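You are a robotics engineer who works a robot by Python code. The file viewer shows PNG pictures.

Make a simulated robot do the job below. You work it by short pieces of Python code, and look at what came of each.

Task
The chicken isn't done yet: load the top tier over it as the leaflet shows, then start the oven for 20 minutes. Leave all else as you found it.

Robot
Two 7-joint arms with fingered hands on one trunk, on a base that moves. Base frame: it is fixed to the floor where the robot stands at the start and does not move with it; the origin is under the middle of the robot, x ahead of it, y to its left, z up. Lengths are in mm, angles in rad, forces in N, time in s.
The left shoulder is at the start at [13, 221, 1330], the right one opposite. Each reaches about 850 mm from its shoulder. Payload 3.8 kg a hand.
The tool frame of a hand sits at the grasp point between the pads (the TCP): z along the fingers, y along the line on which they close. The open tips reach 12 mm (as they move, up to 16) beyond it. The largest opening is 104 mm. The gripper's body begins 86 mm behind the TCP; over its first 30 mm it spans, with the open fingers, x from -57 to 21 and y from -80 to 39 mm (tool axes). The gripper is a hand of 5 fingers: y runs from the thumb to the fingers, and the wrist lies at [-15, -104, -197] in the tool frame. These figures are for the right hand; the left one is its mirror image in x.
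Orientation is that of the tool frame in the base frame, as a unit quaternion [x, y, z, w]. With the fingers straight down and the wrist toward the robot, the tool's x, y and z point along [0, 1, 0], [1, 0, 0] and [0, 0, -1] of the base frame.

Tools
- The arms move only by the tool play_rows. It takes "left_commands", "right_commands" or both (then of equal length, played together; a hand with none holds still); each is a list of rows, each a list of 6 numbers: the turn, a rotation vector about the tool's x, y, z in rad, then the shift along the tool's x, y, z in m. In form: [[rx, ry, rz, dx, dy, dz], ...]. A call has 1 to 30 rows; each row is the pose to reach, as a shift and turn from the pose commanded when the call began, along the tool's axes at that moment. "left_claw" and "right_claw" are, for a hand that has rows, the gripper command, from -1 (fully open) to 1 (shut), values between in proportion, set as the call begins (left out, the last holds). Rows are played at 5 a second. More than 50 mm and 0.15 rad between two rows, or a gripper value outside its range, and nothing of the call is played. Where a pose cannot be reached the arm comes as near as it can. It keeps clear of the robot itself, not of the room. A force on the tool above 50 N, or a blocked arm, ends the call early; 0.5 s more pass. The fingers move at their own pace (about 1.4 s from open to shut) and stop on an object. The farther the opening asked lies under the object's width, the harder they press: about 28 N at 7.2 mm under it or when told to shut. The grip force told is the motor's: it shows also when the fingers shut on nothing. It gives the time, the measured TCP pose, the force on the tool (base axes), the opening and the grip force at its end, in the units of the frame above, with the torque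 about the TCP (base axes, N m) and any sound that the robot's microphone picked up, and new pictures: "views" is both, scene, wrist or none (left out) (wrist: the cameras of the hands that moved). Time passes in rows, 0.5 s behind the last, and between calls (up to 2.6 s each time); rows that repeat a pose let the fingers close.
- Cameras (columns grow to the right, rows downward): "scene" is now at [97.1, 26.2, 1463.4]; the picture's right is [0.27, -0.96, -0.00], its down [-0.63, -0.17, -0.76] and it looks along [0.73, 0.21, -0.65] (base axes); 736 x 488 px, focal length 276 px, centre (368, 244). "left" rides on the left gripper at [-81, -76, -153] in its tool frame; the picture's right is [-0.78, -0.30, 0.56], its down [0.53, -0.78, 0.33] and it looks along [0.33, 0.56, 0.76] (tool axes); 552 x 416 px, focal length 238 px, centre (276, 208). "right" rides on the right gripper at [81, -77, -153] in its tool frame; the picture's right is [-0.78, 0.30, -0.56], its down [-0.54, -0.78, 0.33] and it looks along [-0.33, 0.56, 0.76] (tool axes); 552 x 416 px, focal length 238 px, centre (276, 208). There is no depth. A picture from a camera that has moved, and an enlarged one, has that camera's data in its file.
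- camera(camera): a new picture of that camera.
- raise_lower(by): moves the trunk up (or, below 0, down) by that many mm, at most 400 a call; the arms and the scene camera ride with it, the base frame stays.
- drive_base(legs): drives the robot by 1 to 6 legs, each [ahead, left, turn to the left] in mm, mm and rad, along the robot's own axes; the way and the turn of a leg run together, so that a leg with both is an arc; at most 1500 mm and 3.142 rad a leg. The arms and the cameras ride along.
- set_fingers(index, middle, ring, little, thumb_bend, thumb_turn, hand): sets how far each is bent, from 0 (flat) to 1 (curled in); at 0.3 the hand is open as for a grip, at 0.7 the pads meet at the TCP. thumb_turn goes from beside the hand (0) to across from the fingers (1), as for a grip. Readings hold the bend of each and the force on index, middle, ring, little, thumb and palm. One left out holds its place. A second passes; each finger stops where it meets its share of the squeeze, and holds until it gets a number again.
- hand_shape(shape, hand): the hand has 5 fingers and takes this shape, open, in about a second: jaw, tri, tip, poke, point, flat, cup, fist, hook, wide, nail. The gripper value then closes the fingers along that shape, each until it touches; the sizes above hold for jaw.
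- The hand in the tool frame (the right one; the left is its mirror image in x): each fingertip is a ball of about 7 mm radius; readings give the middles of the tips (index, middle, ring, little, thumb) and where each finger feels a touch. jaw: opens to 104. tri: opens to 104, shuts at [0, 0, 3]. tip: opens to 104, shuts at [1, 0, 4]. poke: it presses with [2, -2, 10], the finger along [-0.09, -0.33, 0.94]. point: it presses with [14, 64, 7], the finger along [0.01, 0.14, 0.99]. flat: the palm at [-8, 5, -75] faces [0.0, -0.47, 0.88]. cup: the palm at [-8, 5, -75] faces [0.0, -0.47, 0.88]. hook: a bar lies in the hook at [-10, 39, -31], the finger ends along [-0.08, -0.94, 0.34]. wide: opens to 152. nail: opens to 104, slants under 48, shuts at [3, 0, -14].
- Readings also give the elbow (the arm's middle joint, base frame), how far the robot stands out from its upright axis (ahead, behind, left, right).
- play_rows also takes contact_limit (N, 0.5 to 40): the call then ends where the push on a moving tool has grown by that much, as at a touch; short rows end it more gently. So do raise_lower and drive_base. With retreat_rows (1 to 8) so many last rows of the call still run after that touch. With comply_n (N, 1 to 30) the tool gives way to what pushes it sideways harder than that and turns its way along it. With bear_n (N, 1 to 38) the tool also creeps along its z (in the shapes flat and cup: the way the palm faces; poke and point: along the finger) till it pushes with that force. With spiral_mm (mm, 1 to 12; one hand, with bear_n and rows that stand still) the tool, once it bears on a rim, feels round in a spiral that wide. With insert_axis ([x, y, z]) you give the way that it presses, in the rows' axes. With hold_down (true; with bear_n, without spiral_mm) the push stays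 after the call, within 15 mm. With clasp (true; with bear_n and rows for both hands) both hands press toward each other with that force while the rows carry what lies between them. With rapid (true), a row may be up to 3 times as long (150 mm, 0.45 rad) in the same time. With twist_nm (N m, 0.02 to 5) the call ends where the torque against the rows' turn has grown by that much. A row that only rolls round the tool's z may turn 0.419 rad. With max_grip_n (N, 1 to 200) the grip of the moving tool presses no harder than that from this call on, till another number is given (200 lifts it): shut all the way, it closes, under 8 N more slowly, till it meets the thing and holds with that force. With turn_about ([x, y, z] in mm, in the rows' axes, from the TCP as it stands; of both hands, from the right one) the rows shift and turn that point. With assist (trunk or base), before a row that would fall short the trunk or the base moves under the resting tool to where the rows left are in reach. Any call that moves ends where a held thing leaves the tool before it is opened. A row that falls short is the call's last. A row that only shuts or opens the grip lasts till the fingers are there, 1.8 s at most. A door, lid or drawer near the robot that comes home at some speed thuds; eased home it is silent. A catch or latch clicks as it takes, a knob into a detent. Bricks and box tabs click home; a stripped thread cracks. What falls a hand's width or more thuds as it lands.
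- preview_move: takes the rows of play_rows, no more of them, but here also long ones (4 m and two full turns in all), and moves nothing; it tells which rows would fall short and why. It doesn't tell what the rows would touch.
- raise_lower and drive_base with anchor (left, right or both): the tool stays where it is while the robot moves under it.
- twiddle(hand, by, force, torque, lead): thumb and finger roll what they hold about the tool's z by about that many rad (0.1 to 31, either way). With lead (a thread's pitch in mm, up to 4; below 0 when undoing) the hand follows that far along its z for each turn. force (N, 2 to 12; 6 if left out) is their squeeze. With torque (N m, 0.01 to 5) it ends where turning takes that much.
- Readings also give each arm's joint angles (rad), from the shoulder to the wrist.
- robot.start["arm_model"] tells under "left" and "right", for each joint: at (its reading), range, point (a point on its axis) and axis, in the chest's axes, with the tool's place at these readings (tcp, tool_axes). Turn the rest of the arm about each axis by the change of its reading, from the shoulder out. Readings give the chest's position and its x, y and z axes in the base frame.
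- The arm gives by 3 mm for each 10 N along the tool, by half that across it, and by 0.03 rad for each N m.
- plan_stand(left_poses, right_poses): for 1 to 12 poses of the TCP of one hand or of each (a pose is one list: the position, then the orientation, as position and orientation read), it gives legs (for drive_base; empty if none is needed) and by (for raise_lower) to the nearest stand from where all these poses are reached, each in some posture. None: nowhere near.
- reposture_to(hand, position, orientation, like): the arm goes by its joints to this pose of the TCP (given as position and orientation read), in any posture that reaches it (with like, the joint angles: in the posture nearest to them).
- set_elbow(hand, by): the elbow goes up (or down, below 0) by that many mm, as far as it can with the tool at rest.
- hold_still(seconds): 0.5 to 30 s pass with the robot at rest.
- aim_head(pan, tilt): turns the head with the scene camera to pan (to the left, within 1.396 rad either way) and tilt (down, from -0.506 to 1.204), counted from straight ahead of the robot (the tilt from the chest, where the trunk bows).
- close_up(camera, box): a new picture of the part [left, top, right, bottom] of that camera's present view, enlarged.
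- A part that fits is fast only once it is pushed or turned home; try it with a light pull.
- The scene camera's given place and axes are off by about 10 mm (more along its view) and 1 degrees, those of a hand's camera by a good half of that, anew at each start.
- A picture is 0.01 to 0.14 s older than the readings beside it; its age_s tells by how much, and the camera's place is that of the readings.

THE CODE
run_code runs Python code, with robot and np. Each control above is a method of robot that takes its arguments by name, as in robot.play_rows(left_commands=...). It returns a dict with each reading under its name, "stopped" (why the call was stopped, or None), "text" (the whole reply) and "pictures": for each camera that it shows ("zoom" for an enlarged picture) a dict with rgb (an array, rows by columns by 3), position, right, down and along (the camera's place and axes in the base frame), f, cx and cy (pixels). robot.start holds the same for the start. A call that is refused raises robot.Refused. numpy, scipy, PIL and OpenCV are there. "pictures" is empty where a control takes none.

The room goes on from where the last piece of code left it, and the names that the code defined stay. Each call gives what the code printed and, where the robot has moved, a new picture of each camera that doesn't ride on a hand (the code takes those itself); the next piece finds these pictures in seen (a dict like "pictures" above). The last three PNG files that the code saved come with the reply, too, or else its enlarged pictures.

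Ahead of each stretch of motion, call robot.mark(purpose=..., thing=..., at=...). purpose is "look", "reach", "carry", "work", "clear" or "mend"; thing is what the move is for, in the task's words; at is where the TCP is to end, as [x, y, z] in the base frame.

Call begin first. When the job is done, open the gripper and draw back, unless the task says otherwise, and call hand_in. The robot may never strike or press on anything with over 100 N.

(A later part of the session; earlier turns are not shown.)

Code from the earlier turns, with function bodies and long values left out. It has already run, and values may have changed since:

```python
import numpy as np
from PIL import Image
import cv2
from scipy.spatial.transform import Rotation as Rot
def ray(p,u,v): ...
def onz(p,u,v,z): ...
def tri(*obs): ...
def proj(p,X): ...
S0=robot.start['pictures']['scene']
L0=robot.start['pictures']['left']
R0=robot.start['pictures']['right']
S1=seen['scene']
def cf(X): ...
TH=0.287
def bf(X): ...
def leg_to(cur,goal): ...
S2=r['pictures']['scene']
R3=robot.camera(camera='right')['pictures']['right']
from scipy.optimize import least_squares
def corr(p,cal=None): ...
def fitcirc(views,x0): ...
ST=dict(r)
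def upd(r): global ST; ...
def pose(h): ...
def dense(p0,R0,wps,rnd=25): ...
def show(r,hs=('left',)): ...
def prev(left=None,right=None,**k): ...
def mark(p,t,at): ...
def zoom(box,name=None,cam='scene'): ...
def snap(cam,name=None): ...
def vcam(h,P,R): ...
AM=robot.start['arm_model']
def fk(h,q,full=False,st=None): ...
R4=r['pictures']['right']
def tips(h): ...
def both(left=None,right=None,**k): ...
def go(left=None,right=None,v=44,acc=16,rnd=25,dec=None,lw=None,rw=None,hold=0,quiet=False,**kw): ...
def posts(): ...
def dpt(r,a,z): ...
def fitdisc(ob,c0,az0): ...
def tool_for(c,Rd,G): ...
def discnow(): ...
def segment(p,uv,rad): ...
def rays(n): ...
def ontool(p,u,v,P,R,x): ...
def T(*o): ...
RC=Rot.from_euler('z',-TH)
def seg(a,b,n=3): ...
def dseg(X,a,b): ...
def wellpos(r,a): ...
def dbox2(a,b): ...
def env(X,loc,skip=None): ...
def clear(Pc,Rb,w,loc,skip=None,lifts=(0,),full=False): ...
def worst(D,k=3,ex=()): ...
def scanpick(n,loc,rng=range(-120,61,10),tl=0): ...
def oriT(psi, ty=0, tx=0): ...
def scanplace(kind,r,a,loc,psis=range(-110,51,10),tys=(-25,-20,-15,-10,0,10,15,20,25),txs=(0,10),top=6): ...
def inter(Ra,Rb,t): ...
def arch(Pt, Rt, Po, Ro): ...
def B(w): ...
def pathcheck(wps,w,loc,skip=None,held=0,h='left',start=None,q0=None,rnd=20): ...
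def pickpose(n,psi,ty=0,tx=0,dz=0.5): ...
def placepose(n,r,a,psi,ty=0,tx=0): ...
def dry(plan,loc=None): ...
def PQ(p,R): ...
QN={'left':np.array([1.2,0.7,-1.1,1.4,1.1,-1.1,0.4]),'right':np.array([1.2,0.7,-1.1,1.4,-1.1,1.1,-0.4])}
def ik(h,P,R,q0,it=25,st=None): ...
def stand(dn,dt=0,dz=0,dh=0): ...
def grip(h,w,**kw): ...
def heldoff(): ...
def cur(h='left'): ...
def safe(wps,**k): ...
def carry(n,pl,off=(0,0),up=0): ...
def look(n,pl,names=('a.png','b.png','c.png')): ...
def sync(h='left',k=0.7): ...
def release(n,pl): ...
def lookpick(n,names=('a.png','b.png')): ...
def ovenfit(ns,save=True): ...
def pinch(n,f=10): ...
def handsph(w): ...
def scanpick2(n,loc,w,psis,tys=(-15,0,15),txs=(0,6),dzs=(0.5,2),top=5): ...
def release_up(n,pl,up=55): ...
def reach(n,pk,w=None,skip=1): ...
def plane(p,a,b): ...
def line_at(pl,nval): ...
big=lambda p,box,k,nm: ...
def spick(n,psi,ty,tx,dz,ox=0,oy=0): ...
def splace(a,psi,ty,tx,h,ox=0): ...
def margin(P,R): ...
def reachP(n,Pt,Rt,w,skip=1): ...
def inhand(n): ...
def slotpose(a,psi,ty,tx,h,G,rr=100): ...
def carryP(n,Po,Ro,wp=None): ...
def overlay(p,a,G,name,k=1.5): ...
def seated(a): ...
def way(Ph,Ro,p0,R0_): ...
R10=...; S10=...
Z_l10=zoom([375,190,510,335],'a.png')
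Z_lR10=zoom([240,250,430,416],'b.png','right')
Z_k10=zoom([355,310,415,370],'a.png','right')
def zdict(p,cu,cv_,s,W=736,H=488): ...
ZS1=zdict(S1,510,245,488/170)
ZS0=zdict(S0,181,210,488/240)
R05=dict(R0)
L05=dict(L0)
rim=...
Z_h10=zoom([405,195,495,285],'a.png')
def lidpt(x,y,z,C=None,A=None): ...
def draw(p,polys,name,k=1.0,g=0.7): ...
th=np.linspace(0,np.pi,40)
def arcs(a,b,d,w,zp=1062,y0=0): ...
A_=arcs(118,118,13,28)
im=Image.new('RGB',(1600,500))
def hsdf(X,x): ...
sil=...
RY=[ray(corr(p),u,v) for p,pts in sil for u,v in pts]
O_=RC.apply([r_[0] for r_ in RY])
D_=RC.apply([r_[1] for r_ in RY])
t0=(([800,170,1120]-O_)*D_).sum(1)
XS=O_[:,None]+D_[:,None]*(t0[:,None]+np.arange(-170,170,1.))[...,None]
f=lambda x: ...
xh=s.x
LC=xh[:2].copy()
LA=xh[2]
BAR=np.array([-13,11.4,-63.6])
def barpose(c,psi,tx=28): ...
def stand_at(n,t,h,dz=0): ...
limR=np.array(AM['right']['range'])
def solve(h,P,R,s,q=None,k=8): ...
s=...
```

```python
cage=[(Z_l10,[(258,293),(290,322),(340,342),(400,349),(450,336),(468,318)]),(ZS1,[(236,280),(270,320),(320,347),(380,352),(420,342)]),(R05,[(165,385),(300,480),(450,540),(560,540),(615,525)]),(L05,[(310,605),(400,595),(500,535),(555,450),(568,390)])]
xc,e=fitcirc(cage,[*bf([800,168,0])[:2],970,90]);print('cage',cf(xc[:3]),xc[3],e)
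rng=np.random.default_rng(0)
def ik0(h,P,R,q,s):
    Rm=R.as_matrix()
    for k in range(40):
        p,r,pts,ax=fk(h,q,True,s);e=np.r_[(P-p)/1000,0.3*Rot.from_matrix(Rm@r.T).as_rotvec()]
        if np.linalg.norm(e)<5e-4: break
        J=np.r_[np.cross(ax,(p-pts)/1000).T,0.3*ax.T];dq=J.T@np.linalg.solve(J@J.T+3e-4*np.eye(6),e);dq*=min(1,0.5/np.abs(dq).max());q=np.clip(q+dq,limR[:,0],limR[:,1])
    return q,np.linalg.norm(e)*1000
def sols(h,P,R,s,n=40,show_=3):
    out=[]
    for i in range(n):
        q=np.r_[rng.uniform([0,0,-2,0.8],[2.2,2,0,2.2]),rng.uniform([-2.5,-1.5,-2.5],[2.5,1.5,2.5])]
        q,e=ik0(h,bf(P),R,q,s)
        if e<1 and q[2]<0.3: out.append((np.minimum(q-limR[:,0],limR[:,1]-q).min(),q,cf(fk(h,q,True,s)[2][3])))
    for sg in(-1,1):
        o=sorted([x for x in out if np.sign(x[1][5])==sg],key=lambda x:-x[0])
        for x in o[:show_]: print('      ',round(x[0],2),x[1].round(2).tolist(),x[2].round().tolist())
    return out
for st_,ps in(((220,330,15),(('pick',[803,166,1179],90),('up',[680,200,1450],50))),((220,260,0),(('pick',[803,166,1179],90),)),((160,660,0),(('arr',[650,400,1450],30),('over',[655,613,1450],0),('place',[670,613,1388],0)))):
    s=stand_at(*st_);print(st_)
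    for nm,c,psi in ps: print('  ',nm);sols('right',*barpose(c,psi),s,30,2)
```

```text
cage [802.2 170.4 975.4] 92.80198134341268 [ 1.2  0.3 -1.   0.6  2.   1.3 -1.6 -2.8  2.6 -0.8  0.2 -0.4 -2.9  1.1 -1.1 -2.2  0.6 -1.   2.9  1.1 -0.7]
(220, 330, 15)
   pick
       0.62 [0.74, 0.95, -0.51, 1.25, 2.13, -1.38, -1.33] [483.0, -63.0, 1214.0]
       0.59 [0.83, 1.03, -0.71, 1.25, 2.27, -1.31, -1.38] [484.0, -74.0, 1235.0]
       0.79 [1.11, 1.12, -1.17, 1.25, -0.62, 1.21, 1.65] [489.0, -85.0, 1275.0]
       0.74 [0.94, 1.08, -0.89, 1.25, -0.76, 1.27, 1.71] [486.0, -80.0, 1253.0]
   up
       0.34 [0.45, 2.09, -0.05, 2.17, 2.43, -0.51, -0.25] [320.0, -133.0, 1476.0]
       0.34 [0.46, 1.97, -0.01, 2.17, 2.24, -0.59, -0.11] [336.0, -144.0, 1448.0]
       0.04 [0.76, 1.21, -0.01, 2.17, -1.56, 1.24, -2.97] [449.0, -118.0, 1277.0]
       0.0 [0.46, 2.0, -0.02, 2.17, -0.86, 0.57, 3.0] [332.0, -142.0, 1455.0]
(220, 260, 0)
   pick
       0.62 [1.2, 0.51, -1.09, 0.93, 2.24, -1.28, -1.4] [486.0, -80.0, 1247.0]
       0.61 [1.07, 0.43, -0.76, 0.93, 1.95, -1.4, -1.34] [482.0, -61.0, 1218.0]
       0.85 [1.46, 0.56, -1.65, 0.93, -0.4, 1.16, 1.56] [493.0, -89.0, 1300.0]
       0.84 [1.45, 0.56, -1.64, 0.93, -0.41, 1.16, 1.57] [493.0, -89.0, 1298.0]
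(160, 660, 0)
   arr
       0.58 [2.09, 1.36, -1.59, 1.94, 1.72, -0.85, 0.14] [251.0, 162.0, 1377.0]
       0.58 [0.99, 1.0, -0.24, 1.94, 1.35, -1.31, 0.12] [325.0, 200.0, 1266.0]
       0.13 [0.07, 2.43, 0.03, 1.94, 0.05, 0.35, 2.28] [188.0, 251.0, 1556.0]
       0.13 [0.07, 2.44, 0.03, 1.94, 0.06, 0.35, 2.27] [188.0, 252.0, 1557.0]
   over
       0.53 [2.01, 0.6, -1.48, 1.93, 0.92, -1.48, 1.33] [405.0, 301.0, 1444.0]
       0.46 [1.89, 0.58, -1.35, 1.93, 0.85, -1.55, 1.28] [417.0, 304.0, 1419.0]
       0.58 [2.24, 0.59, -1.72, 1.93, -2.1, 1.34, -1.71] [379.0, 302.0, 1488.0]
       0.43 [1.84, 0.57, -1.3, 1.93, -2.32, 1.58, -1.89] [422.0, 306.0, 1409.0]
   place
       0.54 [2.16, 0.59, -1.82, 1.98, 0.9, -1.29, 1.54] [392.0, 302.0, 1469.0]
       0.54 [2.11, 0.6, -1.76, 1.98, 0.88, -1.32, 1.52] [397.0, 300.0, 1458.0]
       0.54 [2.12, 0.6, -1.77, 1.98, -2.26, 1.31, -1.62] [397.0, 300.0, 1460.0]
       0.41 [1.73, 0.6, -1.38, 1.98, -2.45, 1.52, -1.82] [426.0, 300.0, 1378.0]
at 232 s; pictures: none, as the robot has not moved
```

```python
sA=stand_at(215,330,15)
def hooksph():
    S=[]
    for x in(8,-10,-28,-45):
        S+=seg([x,32,-72,10],[x,64,-48,9],3)+seg([x,62,-24,9],[x,42,-11,8],2)
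    S+=[np.array([x,y,z,17.]) for x in(6,-17,-41) for y,z in((22,-86),(-5,-98),(-35,-108))]
    S+=seg([20,-25,-95,16],[50,15,-60,9],4)
    S+=[np.array(s,float) for s in([-15,-50,-130,40],[-15,-80,-165,44],[-15,-104,-197,58],[86,-82,-162,32],[50,-90,-175,20])]
    return np.array(S)
HK=hooksph()
def env2(X,lid=True):
    D=env(X,{});D={k:D[k] for k in('ring','cup','ck')};D['wall']=1125-X[:,0];D['top']=X[:,2]-955
    if lid:
        D['handle']=hsdf(X,xh);D['dome']=(np.linalg.norm((X-[802,155,1045])/[110,130,72],axis=1)-1)*80
    return D
def sweep(h,qs,s,S,lid=True,pr=True):
    pts=[];rr=[];tc=[]
    for q in qs:
        P,R,J,_=fk(h,q,True,s);pts+=[RC.apply(S[:,:3]@R.T+P),RC.apply(np.array(seg(J[3],J[5],6)))];rr+=[S[:,3],[65,55,45,42,42,50]];tc.append(cf(P))
    D={k:float((v-np.concatenate(rr)).min()) for k,v in env2(np.concatenate(pts),lid).items()}
    if pr: print(worst(D,6));print(np.array(tc)[::max(1,len(tc)//8)].round().tolist())
    return D
q0=np.array(ST['right_joint angles'])
for c,psi in(([803,150,1290],90),([790,120,1310],85)):
    Pp,Rp=barpose(c,psi);q1,e=ik0('right',bf(Pp),Rp,np.array([1.0,1.1,-0.8,1.3,2.1,-1.3,-1.2]),sA);print(q1.round(2).tolist(),e,Pp)
    sweep('right',np.linspace(q0,q1,40),sA,HK)
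    q2,e=ik0('right',bf(Pp),Rp,np.array([1.1,1.1,-1.1,1.3,-0.7,1.2,1.7]),sA);print(q2.round(2).tolist(),e)
    sweep('right',np.linspace(q0,q2,40),sA,HK)
```

```text
[1.07, 1.06, -0.72, 1.24, 2.27, -1.44, -1.2] 0.14256307026748477 [ 790.   169.8 1228.5]
handle 48.2 wall 108.7 dome 126.0 cup 193.5 ck 228.1 top 254.2
[[775.0, 133.0, 1331.0], [786.0, 203.0, 1435.0], [824.0, 189.0, 1542.0], [893.0, 113.0, 1585.0], [966.0, 34.0, 1532.0], [1000.0, 7.0, 1407.0], [968.0, 50.0, 1281.0], [879.0, 126.0, 1218.0]]
[1.27, 1.14, -1.05, 1.24, -0.7, 1.37, 1.87] 0.013828260379820646
handle 58.4 dome 139.2 cup 190.8 ck 221.9 wall 228.0 ring 254.7
[[775.0, 133.0, 1331.0], [778.0, 157.0, 1339.0], [795.0, 171.0, 1345.0], [819.0, 174.0, 1340.0], [838.0, 169.0, 1320.0], [845.0, 162.0, 1290.0], [834.0, 159.0, 1257.0], [811.0, 163.0, 1235.0]]
[1.02, 1.19, -0.68, 1.34, 2.32, -1.38, -1.14] 0.17040486285200082 [ 778.8  140.9 1248.5]
handle 66.6 wall 126.1 dome 147.3 cup 202.9 ck 234.4 top 265.8
[[775.0, 133.0, 1331.0], [782.0, 200.0, 1434.0], [816.0, 183.0, 1541.0], [880.0, 104.0, 1586.0], [949.0, 21.0, 1538.0], [982.0, -11.0, 1420.0], [953.0, 25.0, 1299.0], [867.0, 97.0, 1238.0]]
[1.25, 1.26, -1.02, 1.34, -0.67, 1.32, 1.93] 0.024254866163803544
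handle 69.7 dome 152.0 cup 217.3 ck 240.8 wall 241.1 ring 284.4
[[775.0, 133.0, 1331.0], [776.0, 154.0, 1340.0], [791.0, 164.0, 1349.0], [813.0, 163.0, 1346.0], [831.0, 153.0, 1328.0], [836.0, 141.0, 1300.0], [824.0, 135.0, 1271.0], [800.0, 135.0, 1252.0]]
at 232 s; pictures: none, as the robot has not moved
```

```python
g=bf([215,330,0]);leg=leg_to(ST['robot x, y, heading'],[g[0],g[1],TH+np.radians(15)]);print(leg)
Pg,Rg=barpose([803,166,1179],90)
mark('reach','handle of the oven lid',bf(Pg))
r=upd(robot.drive_base(legs=[leg]));show(r,('left','right'));print(cf(np.r_[r['robot x, y, heading'][:2],0]),np.degrees(r['robot x, y, heading'][2]-TH))
S11=r['pictures']['scene'];S11['cam']='scene'
r=upd(robot.hand_shape(shape='hook',hand='right'));print(r['right_fingertips'],r['right_bend'],r['right_grip_width'])
CMD={h:pose(h) for h in('left','right')}
R11=snap('right','a.png');L11=snap('left','b.png')
```

```text
[-19.55987247027868, -333.0589466496014, 0.2577993877991494]
t 234.4 stopped: None
left cf [ 463.1  716.  1214.2] psi -40.3 tilt 15.0 F [-0.2, 0.1, 0.1] T [0.01, 0.02, 0.01] w 27.3 ff [0.0, 0.0, 0.0, 0.1, 0.0, 0.0] elb [  36.8  801.6 1301.3] q [1.976, 1.911, -1.744, 2.19, 2.159, -1.096, -0.744]
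right cf [ 773.8  129.4 1329.6] psi 28.0 tilt 24.9 F [0.3, -0.4, 0.5] T [0.02, 0.01, 0.0] w 104.0 ff [0.0, 0.0, 0.0, 0.0, 0.0, 0.0] elb [ 436.7 -136.4 1348.6] q [1.688, 1.37, -1.239, 1.611, -1.189, 1.218, -2.983]
[213.5 328.4   0. ] 14.95419845291449
[[7.9, 35.3, -15.4], [-9.6, 40.4, -8.3], [-28.9, 31.8, -14.6], [-47.1, 22.5, -28.6], [48.8, 49.4, -43.1]] [0.57, 0.49, 0.56, 0.65, 0.35, 0.16] 39.9
at 236 s; pictures: scene, a.png, b.png
```

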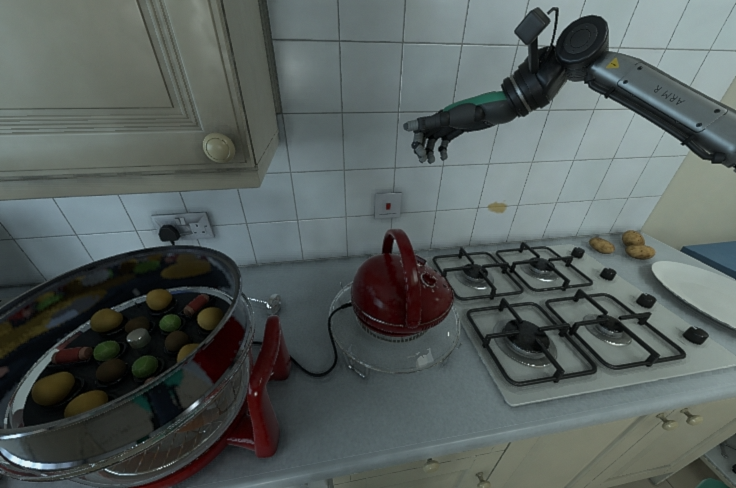

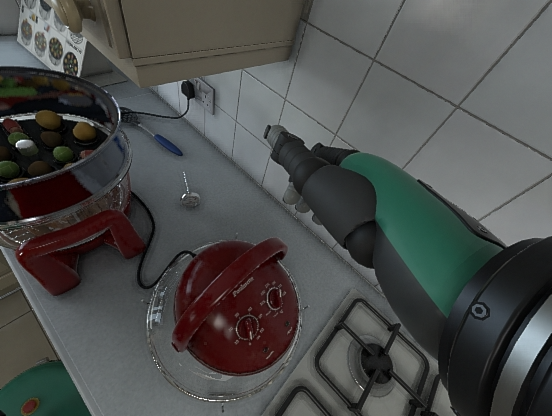

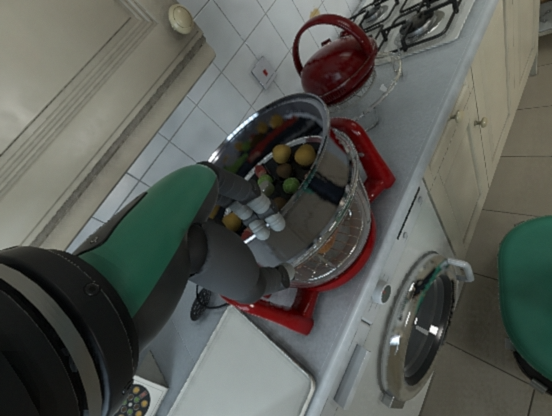

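```python
Z_k11=zoom([222,275,312,355],'a.png','right');Z_lR11=zoom([130,225,330,410],'b.png','right');Z_hk=zoom([395,70,535,175],'c.png')
Z_l11=zoom([320,220,475,385])
```

```text
at 236 s; pictures: a.png, b.png, c.png
```

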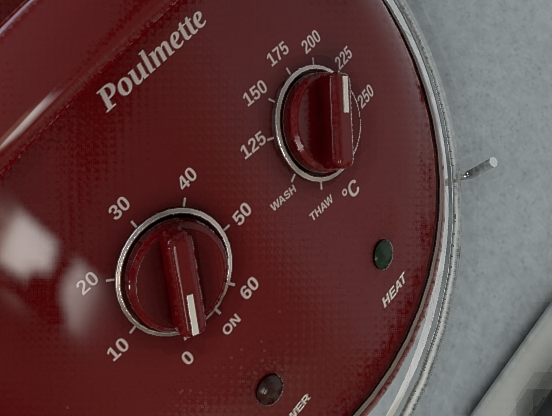

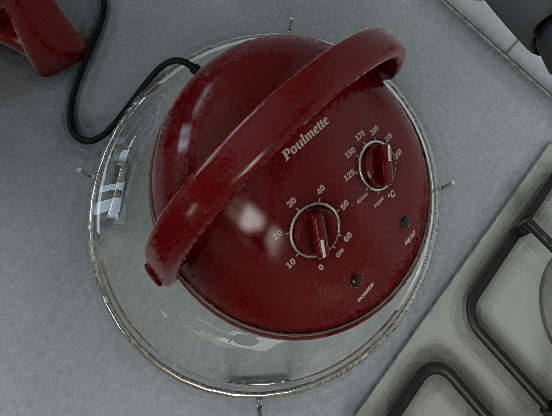

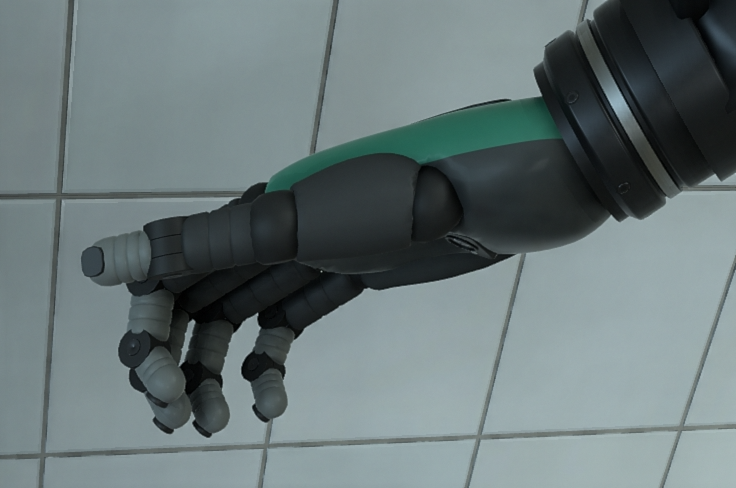

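```python
A_=arcs(xh[3]+xh[6]/2,xh[4]+xh[6]/2,xh[6],xh[5],xh[8])+[([np.array([801.1+157*np.cos(t),171.6+157*np.sin(t),967]) for t in np.linspace(0,6.29,60)],(0,255,0))]
draw(Z_lR11,A_,'a.png',1.3);draw(Z_l11,A_,'b.png',1.2)
BAR=np.array([-17,11.4,-63.6])
Pp,Rp=barpose([798,150,1325],89);q1,e=ik0('right',bf(Pp),Rp,np.array([1.0,1.1,-0.8,1.3,2.1,-1.3,-1.2]),ST);print(q1.round(2).tolist(),e)
sweep('right',np.linspace(ST['right_joint angles'],q1,40),ST,HK)
try:
    r=upd(robot.reposture_to(hand='right',position=[float(v) for v in bf(Pp)],orientation=[float(v) for v in Rp.as_quat()],like=[float(v) for v in q1]));show(r,('right',))
    CMD['right']=(bf(Pp),Rp);R12=snap('right','c.png')
except robot.Refused as ex: print('refused',ex)
```

```text
[1.11, 1.08, -0.71, 1.3, 2.27, -1.44, -1.1] 0.3593894759011786
handle 83.0 wall 119.8 dome 165.9 cup 192.7 ck 217.0 top 263.6
[[773.0, 128.0, 1331.0], [782.0, 199.0, 1438.0], [816.0, 186.0, 1550.0], [881.0, 111.0, 1599.0], [952.0, 34.0, 1553.0], [989.0, 10.0, 1436.0], [961.0, 53.0, 1315.0], [872.0, 128.0, 1254.0]]
t 240.7 stopped: None
right cf [ 781.2  170.7 1264.2] psi 88.9 tilt 28.3 F [1.2, -0.2, 0.2] T [0.0, -0.03, 0.02] w 39.7 ff [0.1, 0.0, 0.0, 0.0, 0.0, 0.1] elb [ 488.3  -86.9 1282.8] q [1.105, 1.084, -0.698, 1.306, 2.269, -1.435, -1.1]
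at 241 s; pictures: scene, a.png, b.png, c.png
```

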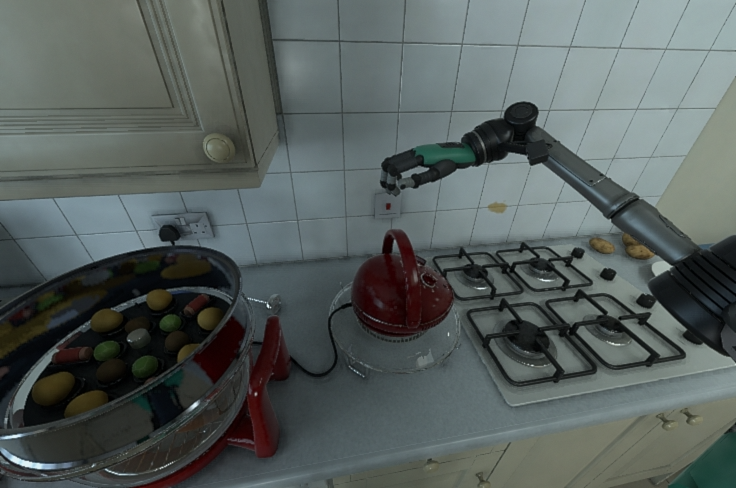

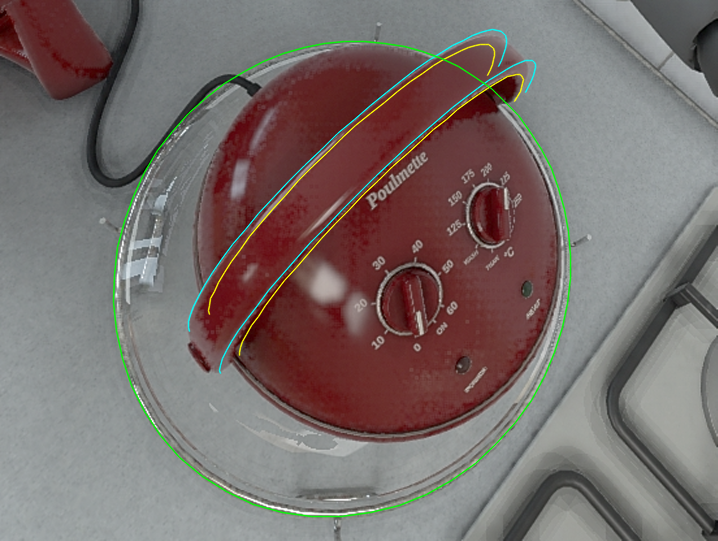

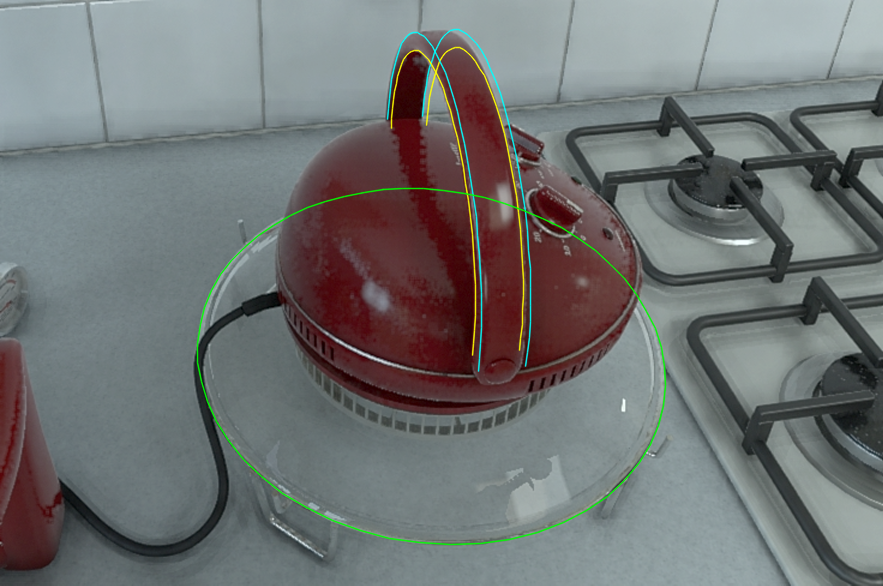

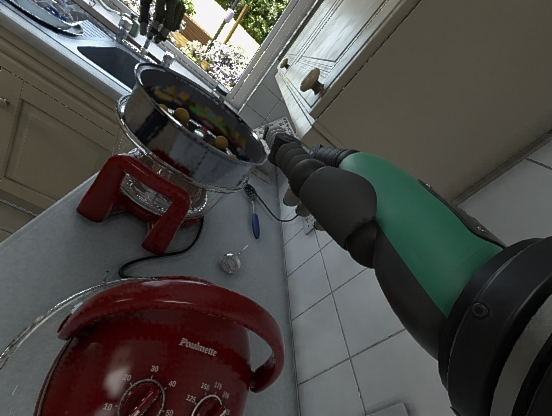

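```python
BAR=np.array([-17,5+8*.88-7*.47,-75+8*.47+7*.88]);print(BAR)
Pg,Rg=barpose([802,166,1179],90.2)
mark('reach','handle of the oven lid',bf(Pg))
r=go(right=B([(Pg+[0,0,70],Rg),(Pg+[0,0,16],Rg)]),v=30,acc=12,dec=8,rnd=12);sync('right')
r=go(right=B([(Pg+[0,0,-5],Rg)]),v=4,acc=4,contact_limit=4)
P,R=pose('right');print('bar in tool',R.inv().apply(bf([802,166,1179])-P))
zoom([355,195,515,305],'a.png');snap('right','b.png');
```

```text
[-17.    8.8 -65.1]
right err [-1.3 -0.8 -0.8] ang 0.006
t 242.7 stopped: None
right cf [ 783.7  188.  1132.6] psi 90.2 tilt 28.2 F [0.4, -0.9, -0.7] T [-0.01, 0.01, 0.0] w 39.7 ff [0.0, 0.0, 0.0, 0.0, 0.0, 0.1] elb [ 482.3  -78.9 1240.8] q [0.867, 1.023, -0.724, 1.267, 2.271, -1.314, -1.347]
right err [-0.  -0.1  9.1] ang 0.001
t 244.4 stopped: stopped in row 6 (right hand): the force on the tool changed by as much as was asked; the commanded pose now lies on the row's line, as far along as the tool got
right cf [ 784.9  188.6 1121.5] psi 90.3 tilt 28.0 F [-0.6, 0.2, 1.7] T [-0.05, 0.0, -0.02] w 39.7 ff [0.0, 0.0, 0.1, 0.1, 2.0, 0.0] elb [ 480.9  -75.3 1237.5] q [0.848, 1.012, -0.719, 1.257, 2.26, -1.309, -1.367]
  > right_touch: [-, -, -, -, [26.2, 2.7, -62.7]]
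bar in tool [-17.    6.9 -61.4]
at 244 s; pictures: scene, a.png, b.png
```

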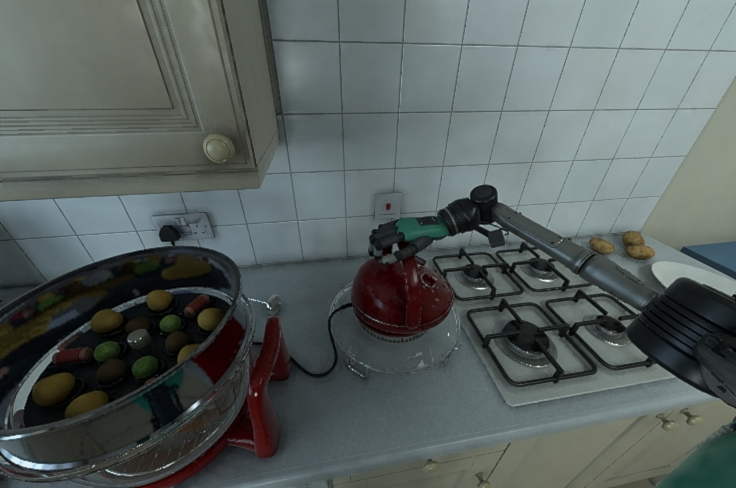

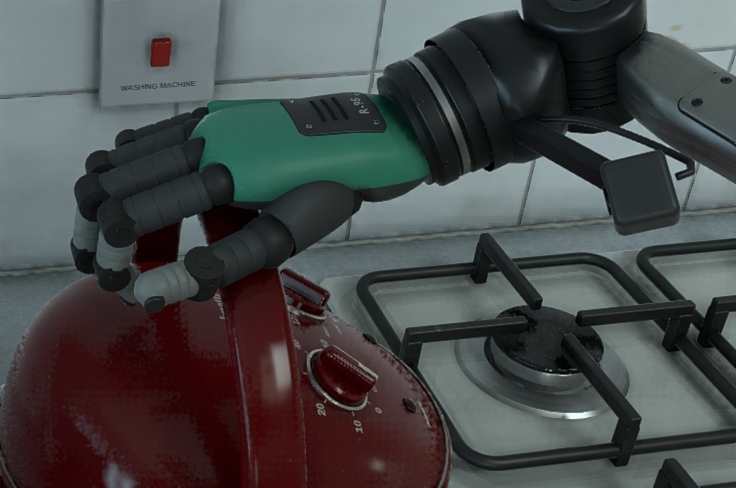

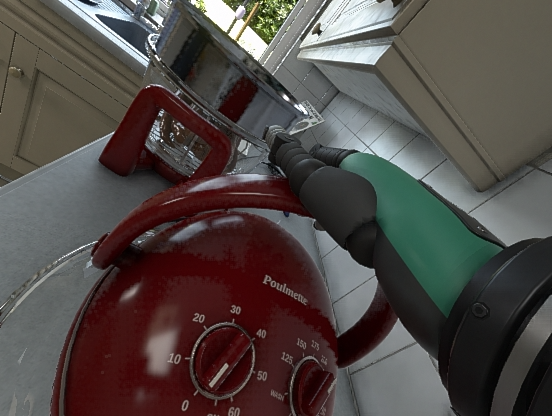

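```python
r=grip('right',0,max_grip_n=200);print(r['right_fingertips'],r['right_bend'],r['right_gripper_force'],r['right_wrist_torque'],cf(pose('right')[0]))
zoom([355,195,475,285],'a.png');snap('right','b.png');
p=snap('left');u,v=proj(corr(p),bf([802,166,1170]));print(u,v);zoom([u-45,max(0,v-30),u+45,max(0,v-30)+70],'c.png','left');
```

```text
grip None w 7.8 ff [5.2, 0.0, 0.2, 0.4, 6.1, 0.0] F [-0.2, -0.1, 0.0] ['right_touch: [[8.6, 3.9, -52.2], -, -, [-46.1, 6.2, -50.9], [26.9, 2.8, -61.7]]']
[[6.0, 2.1, -48.8], [-10.5, 2.3, -47.8], [-26.8, -1.0, -51.8], [-44.2, 2.7, -46.6], [50.2, 47.8, -42.2]] [0.93, 0.92, 0.92, 0.83, 0.76, 0.13] 12.1 [-0.02, 0.07, 0.03] [ 784.8  189.  1119.7]
311.515558603847 26.162621457196593
at 246 s; pictures: scene, a.png, b.png, c.png
```

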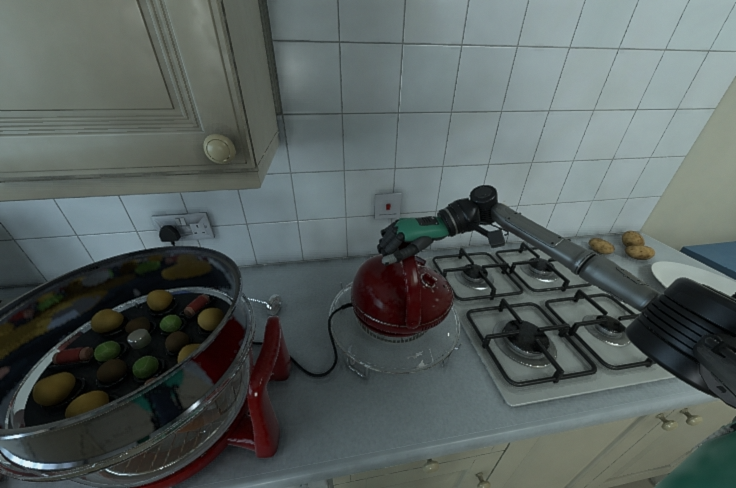

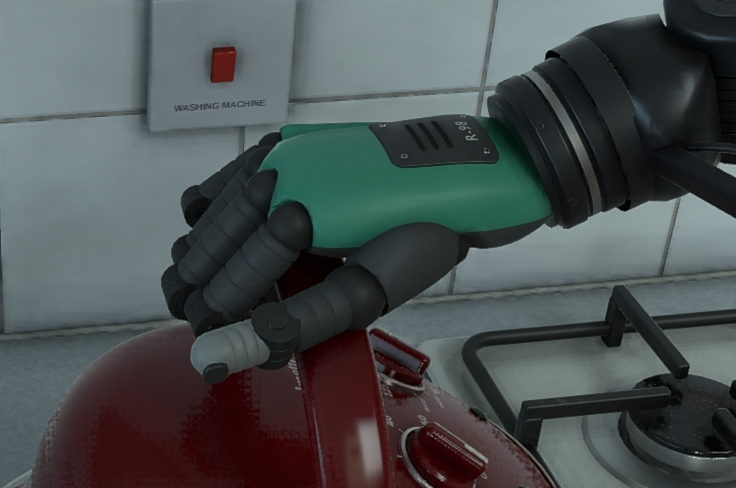

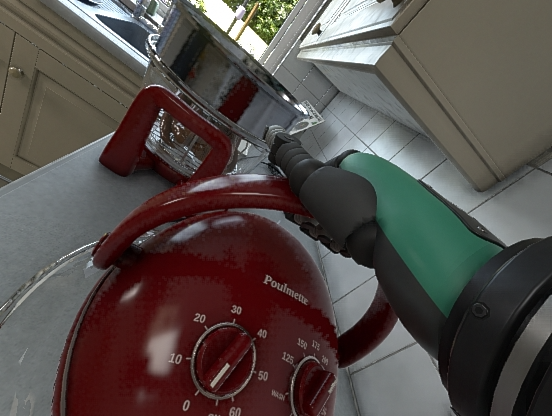

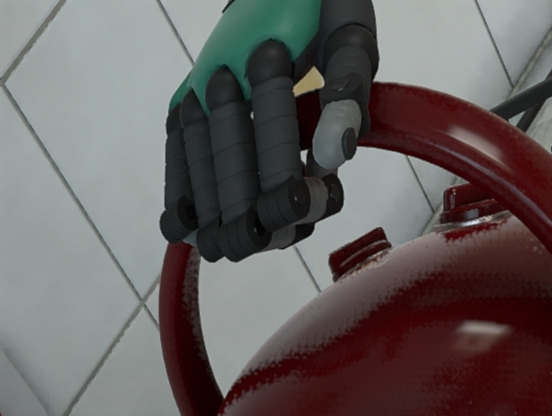

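```python
p0,R0_=cur('right')
mark('carry','oven lid',bf(p0+[0,0,45]))
r=go(right=B([(p0+[0,0,45],R0_)]),v=7,acc=3,hold=2);print(r['right_fingertips'],r['right_bend'],r['right_gripper_force'])
Z_l13=zoom([320,180,490,385],'a.png');R13=snap('right','b.png')
p=snap('left');u,v=proj(corr(p),bf([802,166,1100]));Z_lL13=zoom([u-85,0,u+85,130],'c.png','left');
```

```text
right err [-1.   0.7 -0.5] ang 0.005
t 249.2 stopped: None
right cf [ 783.9  189.4 1166. ] psi 90.1 tilt 28.1 F [0.1, -0.4, -22.1] T [0.49, 0.58, -0.02] w 2.9 ff [9.3, 8.1, 7.0, 3.4, 6.1, 0.0] elb [ 484.1  -79.5 1246.8] q [0.902, 1.035, -0.689, 1.311, 2.25, -1.335, -1.262]
  > left_mean force: [-0.14, -0.27, 0.01]
  > right_mean force: [0.04, -0.19, -22.19]
  > right_touch: [[9.4, -0.2, -53.6], [-10.1, 1.2, -58.5], [-27.3, -2.1, -60.9], [-45.6, -2.5, -56.8], [27.5, 2.4, -62.7]]
[[7.2, -0.4, -51.4], [-10.2, -2.2, -54.8], [-27.1, -4.9, -57.7], [-43.0, -4.3, -53.0], [50.2, 47.8, -42.2]] [0.95, 0.98, 0.96, 0.89, 0.76, 0.13] 28.1
at 249 s; pictures: scene, a.png, b.png, c.png
```

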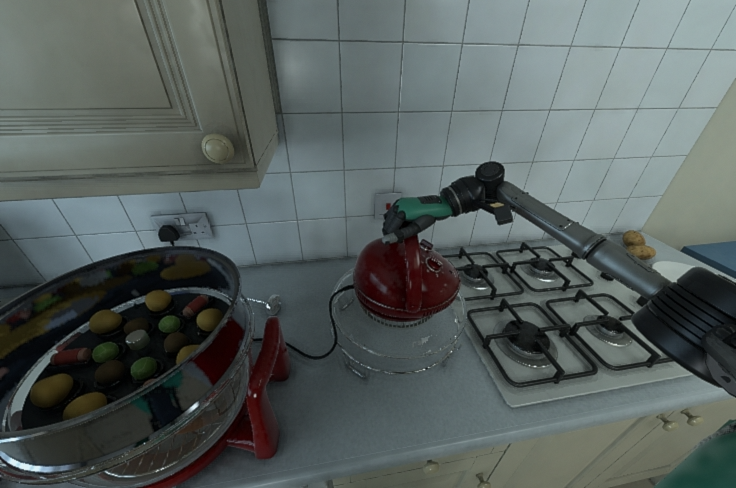

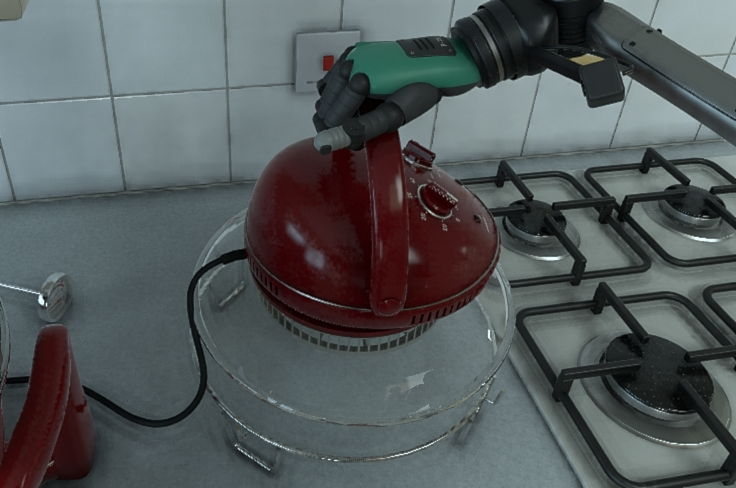

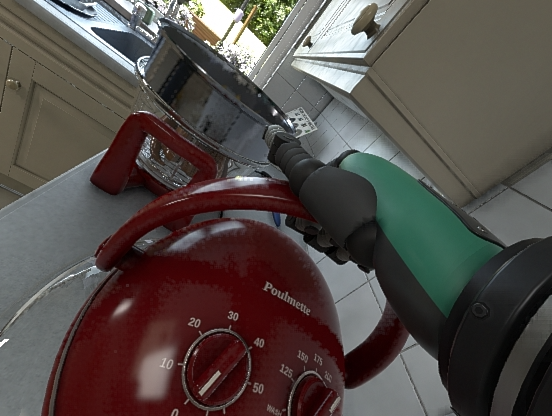

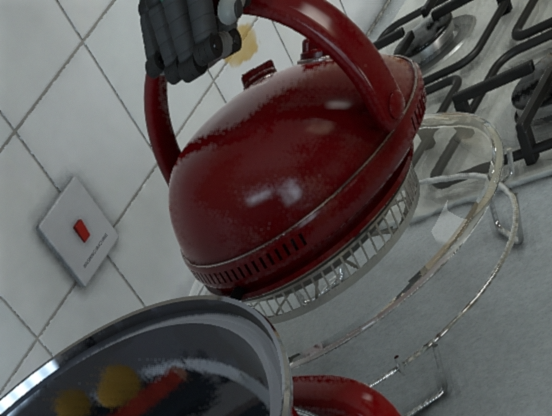

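```python
def TT(*o): return cf(tri(*[(corr(p),u,v) for p,u,v in o])[0])
LP=dict(cap=TT((Z_l10,483,274),(Z_lR10,256,327),(R05,295,388),(Z_lR11,151,273),(Z_l11,502/1.2,369/1.2)),
 led=TT((Z_k10,347,325),(R05,737,367),(Z_k11,270,388),(Z_l11,608/1.2,233/1.2)),
 led2=TT((Z_k10,377,123),(R05,775,277),(Z_k11,384,254),(Z_l11,576/1.2,181/1.2)),
 cord=TT((Z_l10,265,269),(R05,15,65),(Z_lR11,197,68),(Z_l11,278/1.2,299/1.2)),
 timer=TT((Z_k10,252,235),(R05,607,250),(Z_k11,174,271),(Z_l11,552/1.2,212/1.2),(R12,141,404)),
 temp=TT((R05,665,143),(Z_k11,317,124),(Z_h10,406,176)))
rim2=rim[:2]+[(Z_lR11,[(89,230),(110,310),(170,375),(260,397),(350,365),(425,275),(438,195),(130,100),(220,38)]),(Z_l11,[(199/1.2,350/1.2),(235/1.2,450/1.2),(340/1.2,524/1.2),(460/1.2,543/1.2),(600/1.2,505/1.2),(663/1.2,390/1.2),(225/1.2,275/1.2)])]
xl,e=fitcirc(rim2,[*bf([800,170,0])[:2],967,157]);L0c=cf(xl[:3]);RL=xl[3];print(L0c,RL,e)
LM={k:v-L0c for k,v in LP.items()};print(LM)
def fitlid(pts,rims,c0,az0,pr=True):
    def Tm(x): return Rot.from_rotvec([x[3],x[4],0])*Rot.from_euler('z',x[5])
    rr=[[ (RC.apply(a),RC.apply(b)) for a,b in [ray(corr(p),u,v)]][0] for p,l in rims for u,v in l]
    def f(x):
        R=Tm(x);o=[]
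        for p,d in pts:
            q=corr(p)
            for n,uv in d.items():
                X=bf(x[:3]+R.apply(LM[n]));o+=list((proj(q,X)-uv)*np.linalg.norm(X-q['position'])/q['f'])
        nz=R.apply([0,0,1])
        for a,b in rr:
            X=a+b*((x[:3]-a)@nz)/(b@nz);rad=(X-x[:3]);e=np.linalg.norm(rad)-RL;tg=np.cross(nz,rad/np.linalg.norm(rad));m=np.cross(b,tg);m/=np.linalg.norm(m)
            o.append(e*abs(m@rad/np.linalg.norm(rad)))
        return np.array(o)
    s=least_squares(f,[*c0,0,0,np.radians(az0)],loss='soft_l1',f_scale=1.5);x=s.x
    if pr: print('lid',x[:3],'az %.1f'%np.degrees(x[5]),'normal deg',np.degrees(Tm(x).apply([0,0,1])[:2]),'res',s.fun)
    return x[:3],Tm(x)
cl,Rl=fitlid([(Z_l13,dict(cap=(392,303),led=(477,217),timer=(435,202),cord=(247,254))),(Z_lL13,dict(cap=(396,103))),(R13,dict(timer=(218,370)))],
  [(Z_l13,[(215,370),(270,406),(350,422),(430,413),(490,377),(516,320),(225,218)]),(Z_lL13,[(503,150),(483,210),(422,282),(320,352)]),(R13,[(10,328),(50,286)])],L0c+[0,0,45],0)
def lidpolys(c,R): 
    return [([c+R.apply([RL*np.cos(t),RL*np.sin(t),0]) for t in np.linspace(0,6.29,60)],(0,255,0))]+[([c+R.apply(np.array(p)-L0c) for p in P],col) for P,col in A_[:4:2]]
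draw(Z_l13,lidpolys(cl,Rl),'a.png',1.2);draw(Z_lL13,lidpolys(cl,Rl),'b.png',1.2);draw(R13,lidpolys(cl,Rl),'c.png',1.2)
```

```text
[800.9 172.1 967.9] 156.6501581034903 [-0.6  2.1 -0.8  0.3  0.6 -1.7  0.1  3.   4.5  4.7 -0.8 -2.6 -0.2 -0.4 -1.  -1.7 -1.4  0.   0.5 -0.5  0.9 -0.1  1.6  1.7 -1.6  0.3  0.9  0.   2.8 -0.7 -3.9]
{'cap': array([-120.3,   -5.6,   94.7]), 'led': array([ -25.9, -104.9,   95.7]), 'led2': array([  28.5, -104.7,   95.4]), 'cord': array([ -9.9, 106.7,  56.1]), 'timer': array([-32.1, -62.9, 122. ]), 'temp': array([ 31.1, -62.4, 124.1])}
lid [ 808.5  164.6 1011.1] az -3.1 normal deg [-1.3 -0.2] res [ 2.3  0.6  0.7  0.7  3.2 -0.9 -5.5 -2.3  1.3  2.   3.8 -0.8  7.3  4.5  0.3  0.1  1.1  3.2  3.3  1.7 -0.6 -0.6 -1.3 -6.4 -6.4]
at 249 s; pictures: a.png, b.png, c.png
```

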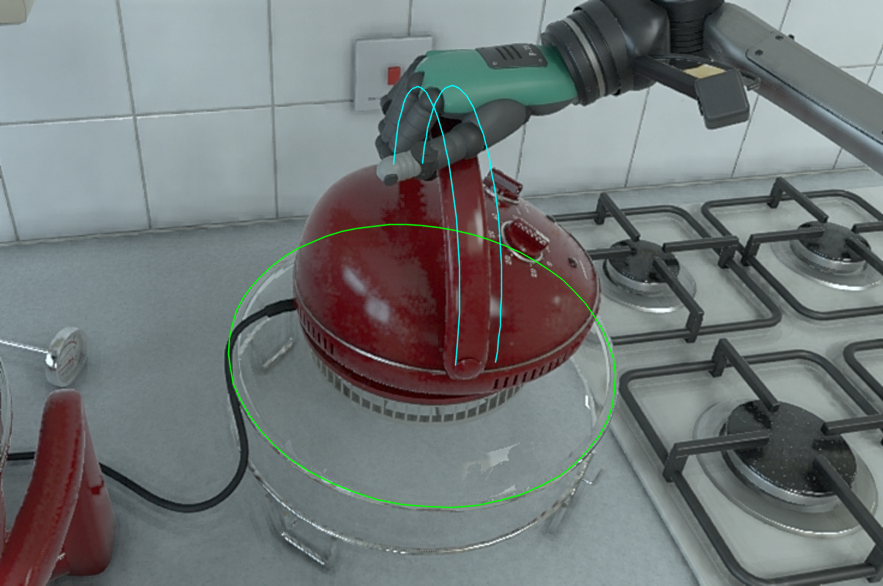

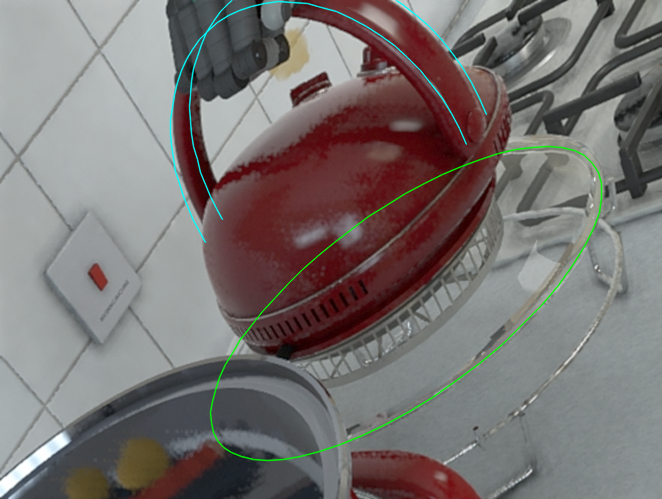

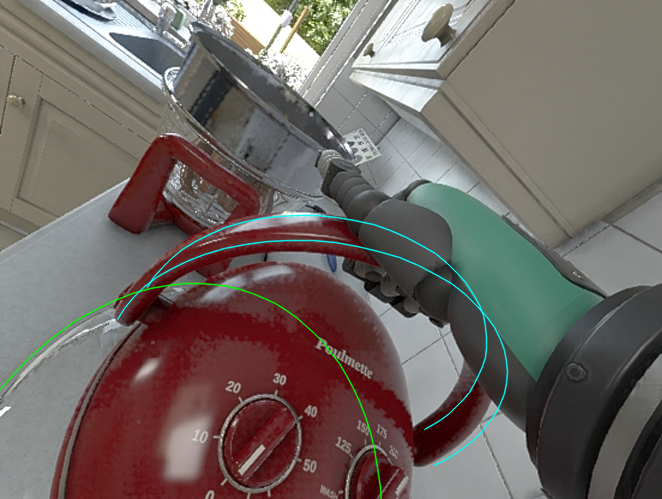

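```python
def lidG(cl,Rl,src=None):
    P,R=src or pose('right');Rc=RC*R;return Rc.inv().apply(cl-cf(P)),Rc.inv()*Rl
GL=lidG(cl,Rl,CMD['right'])
def lidtool(c,yaw,G=None):
    G=G or GL;Rc=Rot.from_euler('z',np.radians(yaw))*G[1].inv();return np.array(c,float)-Rc.apply(G[0]),RC.inv()*Rc
def lidsph():
    S=[[157*np.cos(t),157*np.sin(t),0,6] for t in np.linspace(0,6.28,24,endpoint=False)]
    S+=[[70*np.cos(t),70*np.sin(t)-(20 if np.sin(t)<-.3 else 0),95,42] for t in np.linspace(0,6.28,12,endpoint=False)]
    S+=[[115*np.cos(t),-3,93+118*np.sin(t),14] for t in np.linspace(0,3.14,12)]+[[-10,130,56,8],[0,0,0,20]]
    return np.array(S,float)
LS=lidsph()
def lidcheck(wps,rnd=25,G=None):
    G=G or GL;X,R=dense(*CMD['right'],B(wps),rnd);pts=[];rr=[];q=np.array(ST['right_joint angles']);mg=9
    for i in np.linspace(0,len(X)-1,50).astype(int):
        Rc=RC*R[i];c=cf(X[i])+Rc.apply(G[0]);pts+=[c+(Rc*G[1]).apply(LS[:,:3]),cf(X[i])+Rc.apply(HK[:,:3])];rr+=[LS[:,3],HK[:,3]]
        q,e=ik0('right',X[i],R[i],q,ST);mg=min(mg,np.minimum(q-limR[:,0],limR[:,1]-q).min())
    D={k:float((v-np.concatenate(rr)).min()) for k,v in env2(np.concatenate(pts),False).items()};print(worst(D,5),'mg %.2f'%mg,q.round(2).tolist());return D
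wp=[lidtool([800,166,1080],-6),lidtool([740,180,1236],-45)]
lidcheck(wp);t=robot.preview_move(**both(right=B(wp),v=26,acc=5))['text'];print(t[:200])
if 'every row' in t:
    mark('carry','oven lid onto the oven',bf(lidtool([670,613,1175],-90)[0]))
    r=go(right=B(wp),v=26,acc=5);print(r['right_fingertips'])
```

```text
top 36.1 cup 101.0 ring 114.2 ck 148.1 wall 153.8 mg 0.56 [1.27, 1.33, -0.66, 1.96, 1.7, -1.03, 0.07]
every row is in reach
right fingertips at the last pose, as now bent (base frame): [[635.0, 394.0, 1436.0], [650.0, 384.0, 1439.0], [663.0, 373.0, 1439.0], [678.0, 368.0, 1436.0], [617.0, 455.0, 1452.
right err [-0.3  1.7 -0.9] ang 0.006
t 253.6 stopped: None
right cf [ 741.3  213.4 1390.9] psi 47.4 tilt 27.6 F [-1.0, 0.4, -22.1] T [0.91, 0.2, -0.02] w 1.7 ff [10.5, 8.9, 8.0, 4.7, 8.7, 0.1] elb [ 440.  -127.9 1333. ] q [1.292, 1.333, -0.679, 1.962, 1.693, -1.033, 0.087]
  > right_touch: [[9.6, -0.6, -56.0], [-9.7, -1.2, -61.8], [-25.6, -5.4, -65.5], [-44.2, -5.1, -60.9], [26.1, 1.8, -62.8]]
[[6.9, -2.6, -51.7], [-10.1, -4.0, -57.7], [-27.3, -7.2, -61.1], [-43.0, -6.8, -57.3], [50.2, 47.8, -42.2]]
at 254 s; pictures: scene
```

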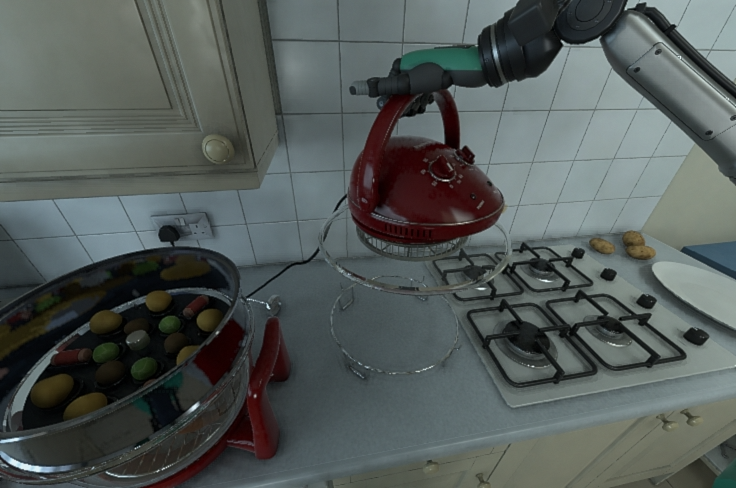

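```python
Z_l14=zoom([310,40,530,305],'a.png');R14=snap('right','b.png');L14=snap('left','c.png')
P,R=pose('right');print(cf(P)+(RC*R).apply(GL[0]))
```

```text
[ 739.1  181.4 1235.2]
at 254 s; pictures: a.png, b.png, c.png
```

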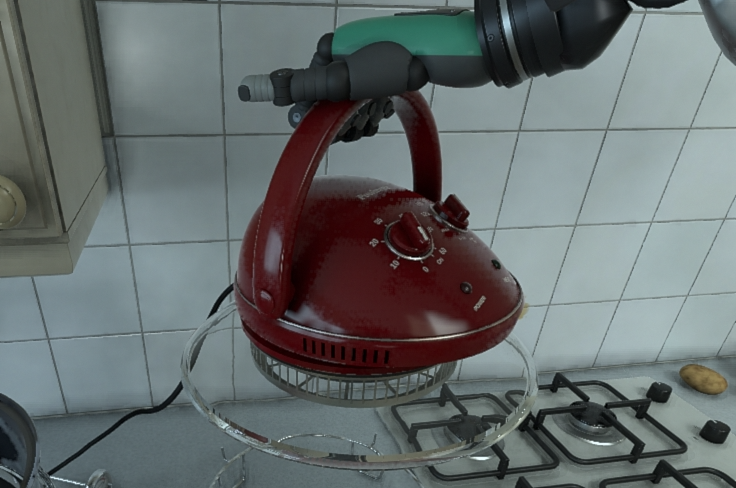

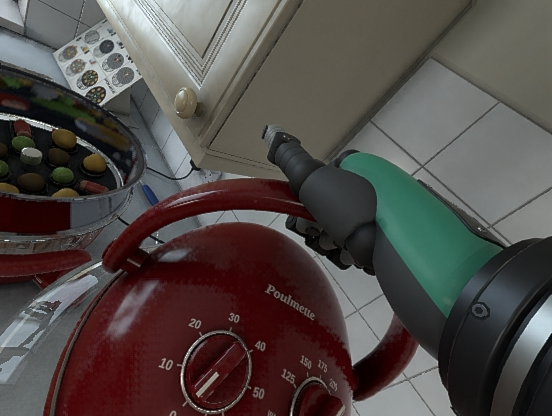

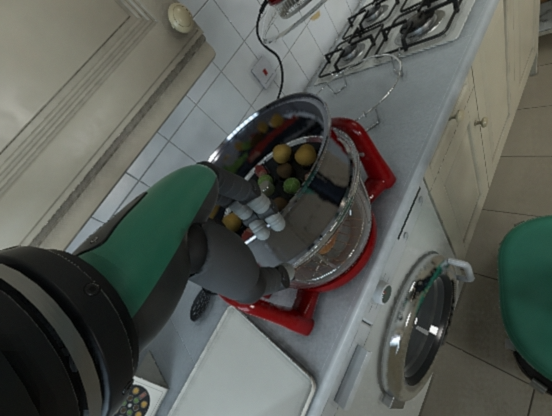

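```python
Z_g14=zoom([372,70,462,130],'a.png');Z_gR14=zoom([265,170,425,300],'b.png','right')
cl,Rl=fitlid([(Z_l14,dict(cap=(266,296),led=(467,288),led2=(496,264),timer=(409,241),temp=(450,217))),(R14,dict(timer=(217,371)))],
  [(Z_l14,[(181,365),(200,410),(260,448),(360,470),(450,461),(510,430),(537,385),(210,315)]),(R14,[(10,314),(50,281),(90,262)])],np.array([739,181,1235]),-45)
P,R=pose('right');Rc=RC*R
for xx in(-40,-20,0,20,40):
    h=np.array([xx,0,0])+[2,-5,211-(118-np.sqrt(118**2-xx**2))];X=Rc.inv().apply(cl+Rl.apply(h)-cf(P));print(xx,X,'f,d',((X[1:]-[5,-75])@np.array([[.88,.47],[-.47,.88]]).T))
print([((np.array(t[1:])-[5,-75])@np.array([[.88,.47],[-.47,.88]]).T).round(1).tolist() for t in ST['right_fingertips']])
draw(Z_l14,lidpolys(cl,Rl),'c.png',1.2)
```

```text
lid [ 735.4  175.  1240. ] az -49.2 normal deg [-0.3  2.6] res [-0.4  3.4  1.   0.7  1.4  1.   1.9  0.3  0.7 -0.7 -0.  -4.3 -1.5 -0.7  0.1  1.8  2.   0.2  0.3  1.3  1.5  0.5 -3.6]
-40 [ 25.3  -0.1 -57.6] f,d [ 3.7 17.7]
-20 [  5.8   0.8 -64.5] f,d [ 1.3 11.2]
0 [-13.9  -0.  -68.2] f,d [-1.2  8.3]
20 [-33.8  -2.5 -69. ] f,d [-3.8  8.8]
40 [-53.9  -6.8 -66.7] f,d [-6.4 12.9]
[[4.3, 24.1], [0.2, 19.5], [-4.2, 18.0], [-2.1, 21.1], [53.1, 8.7]]
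at 254 s; pictures: a.png, b.png, c.png
```

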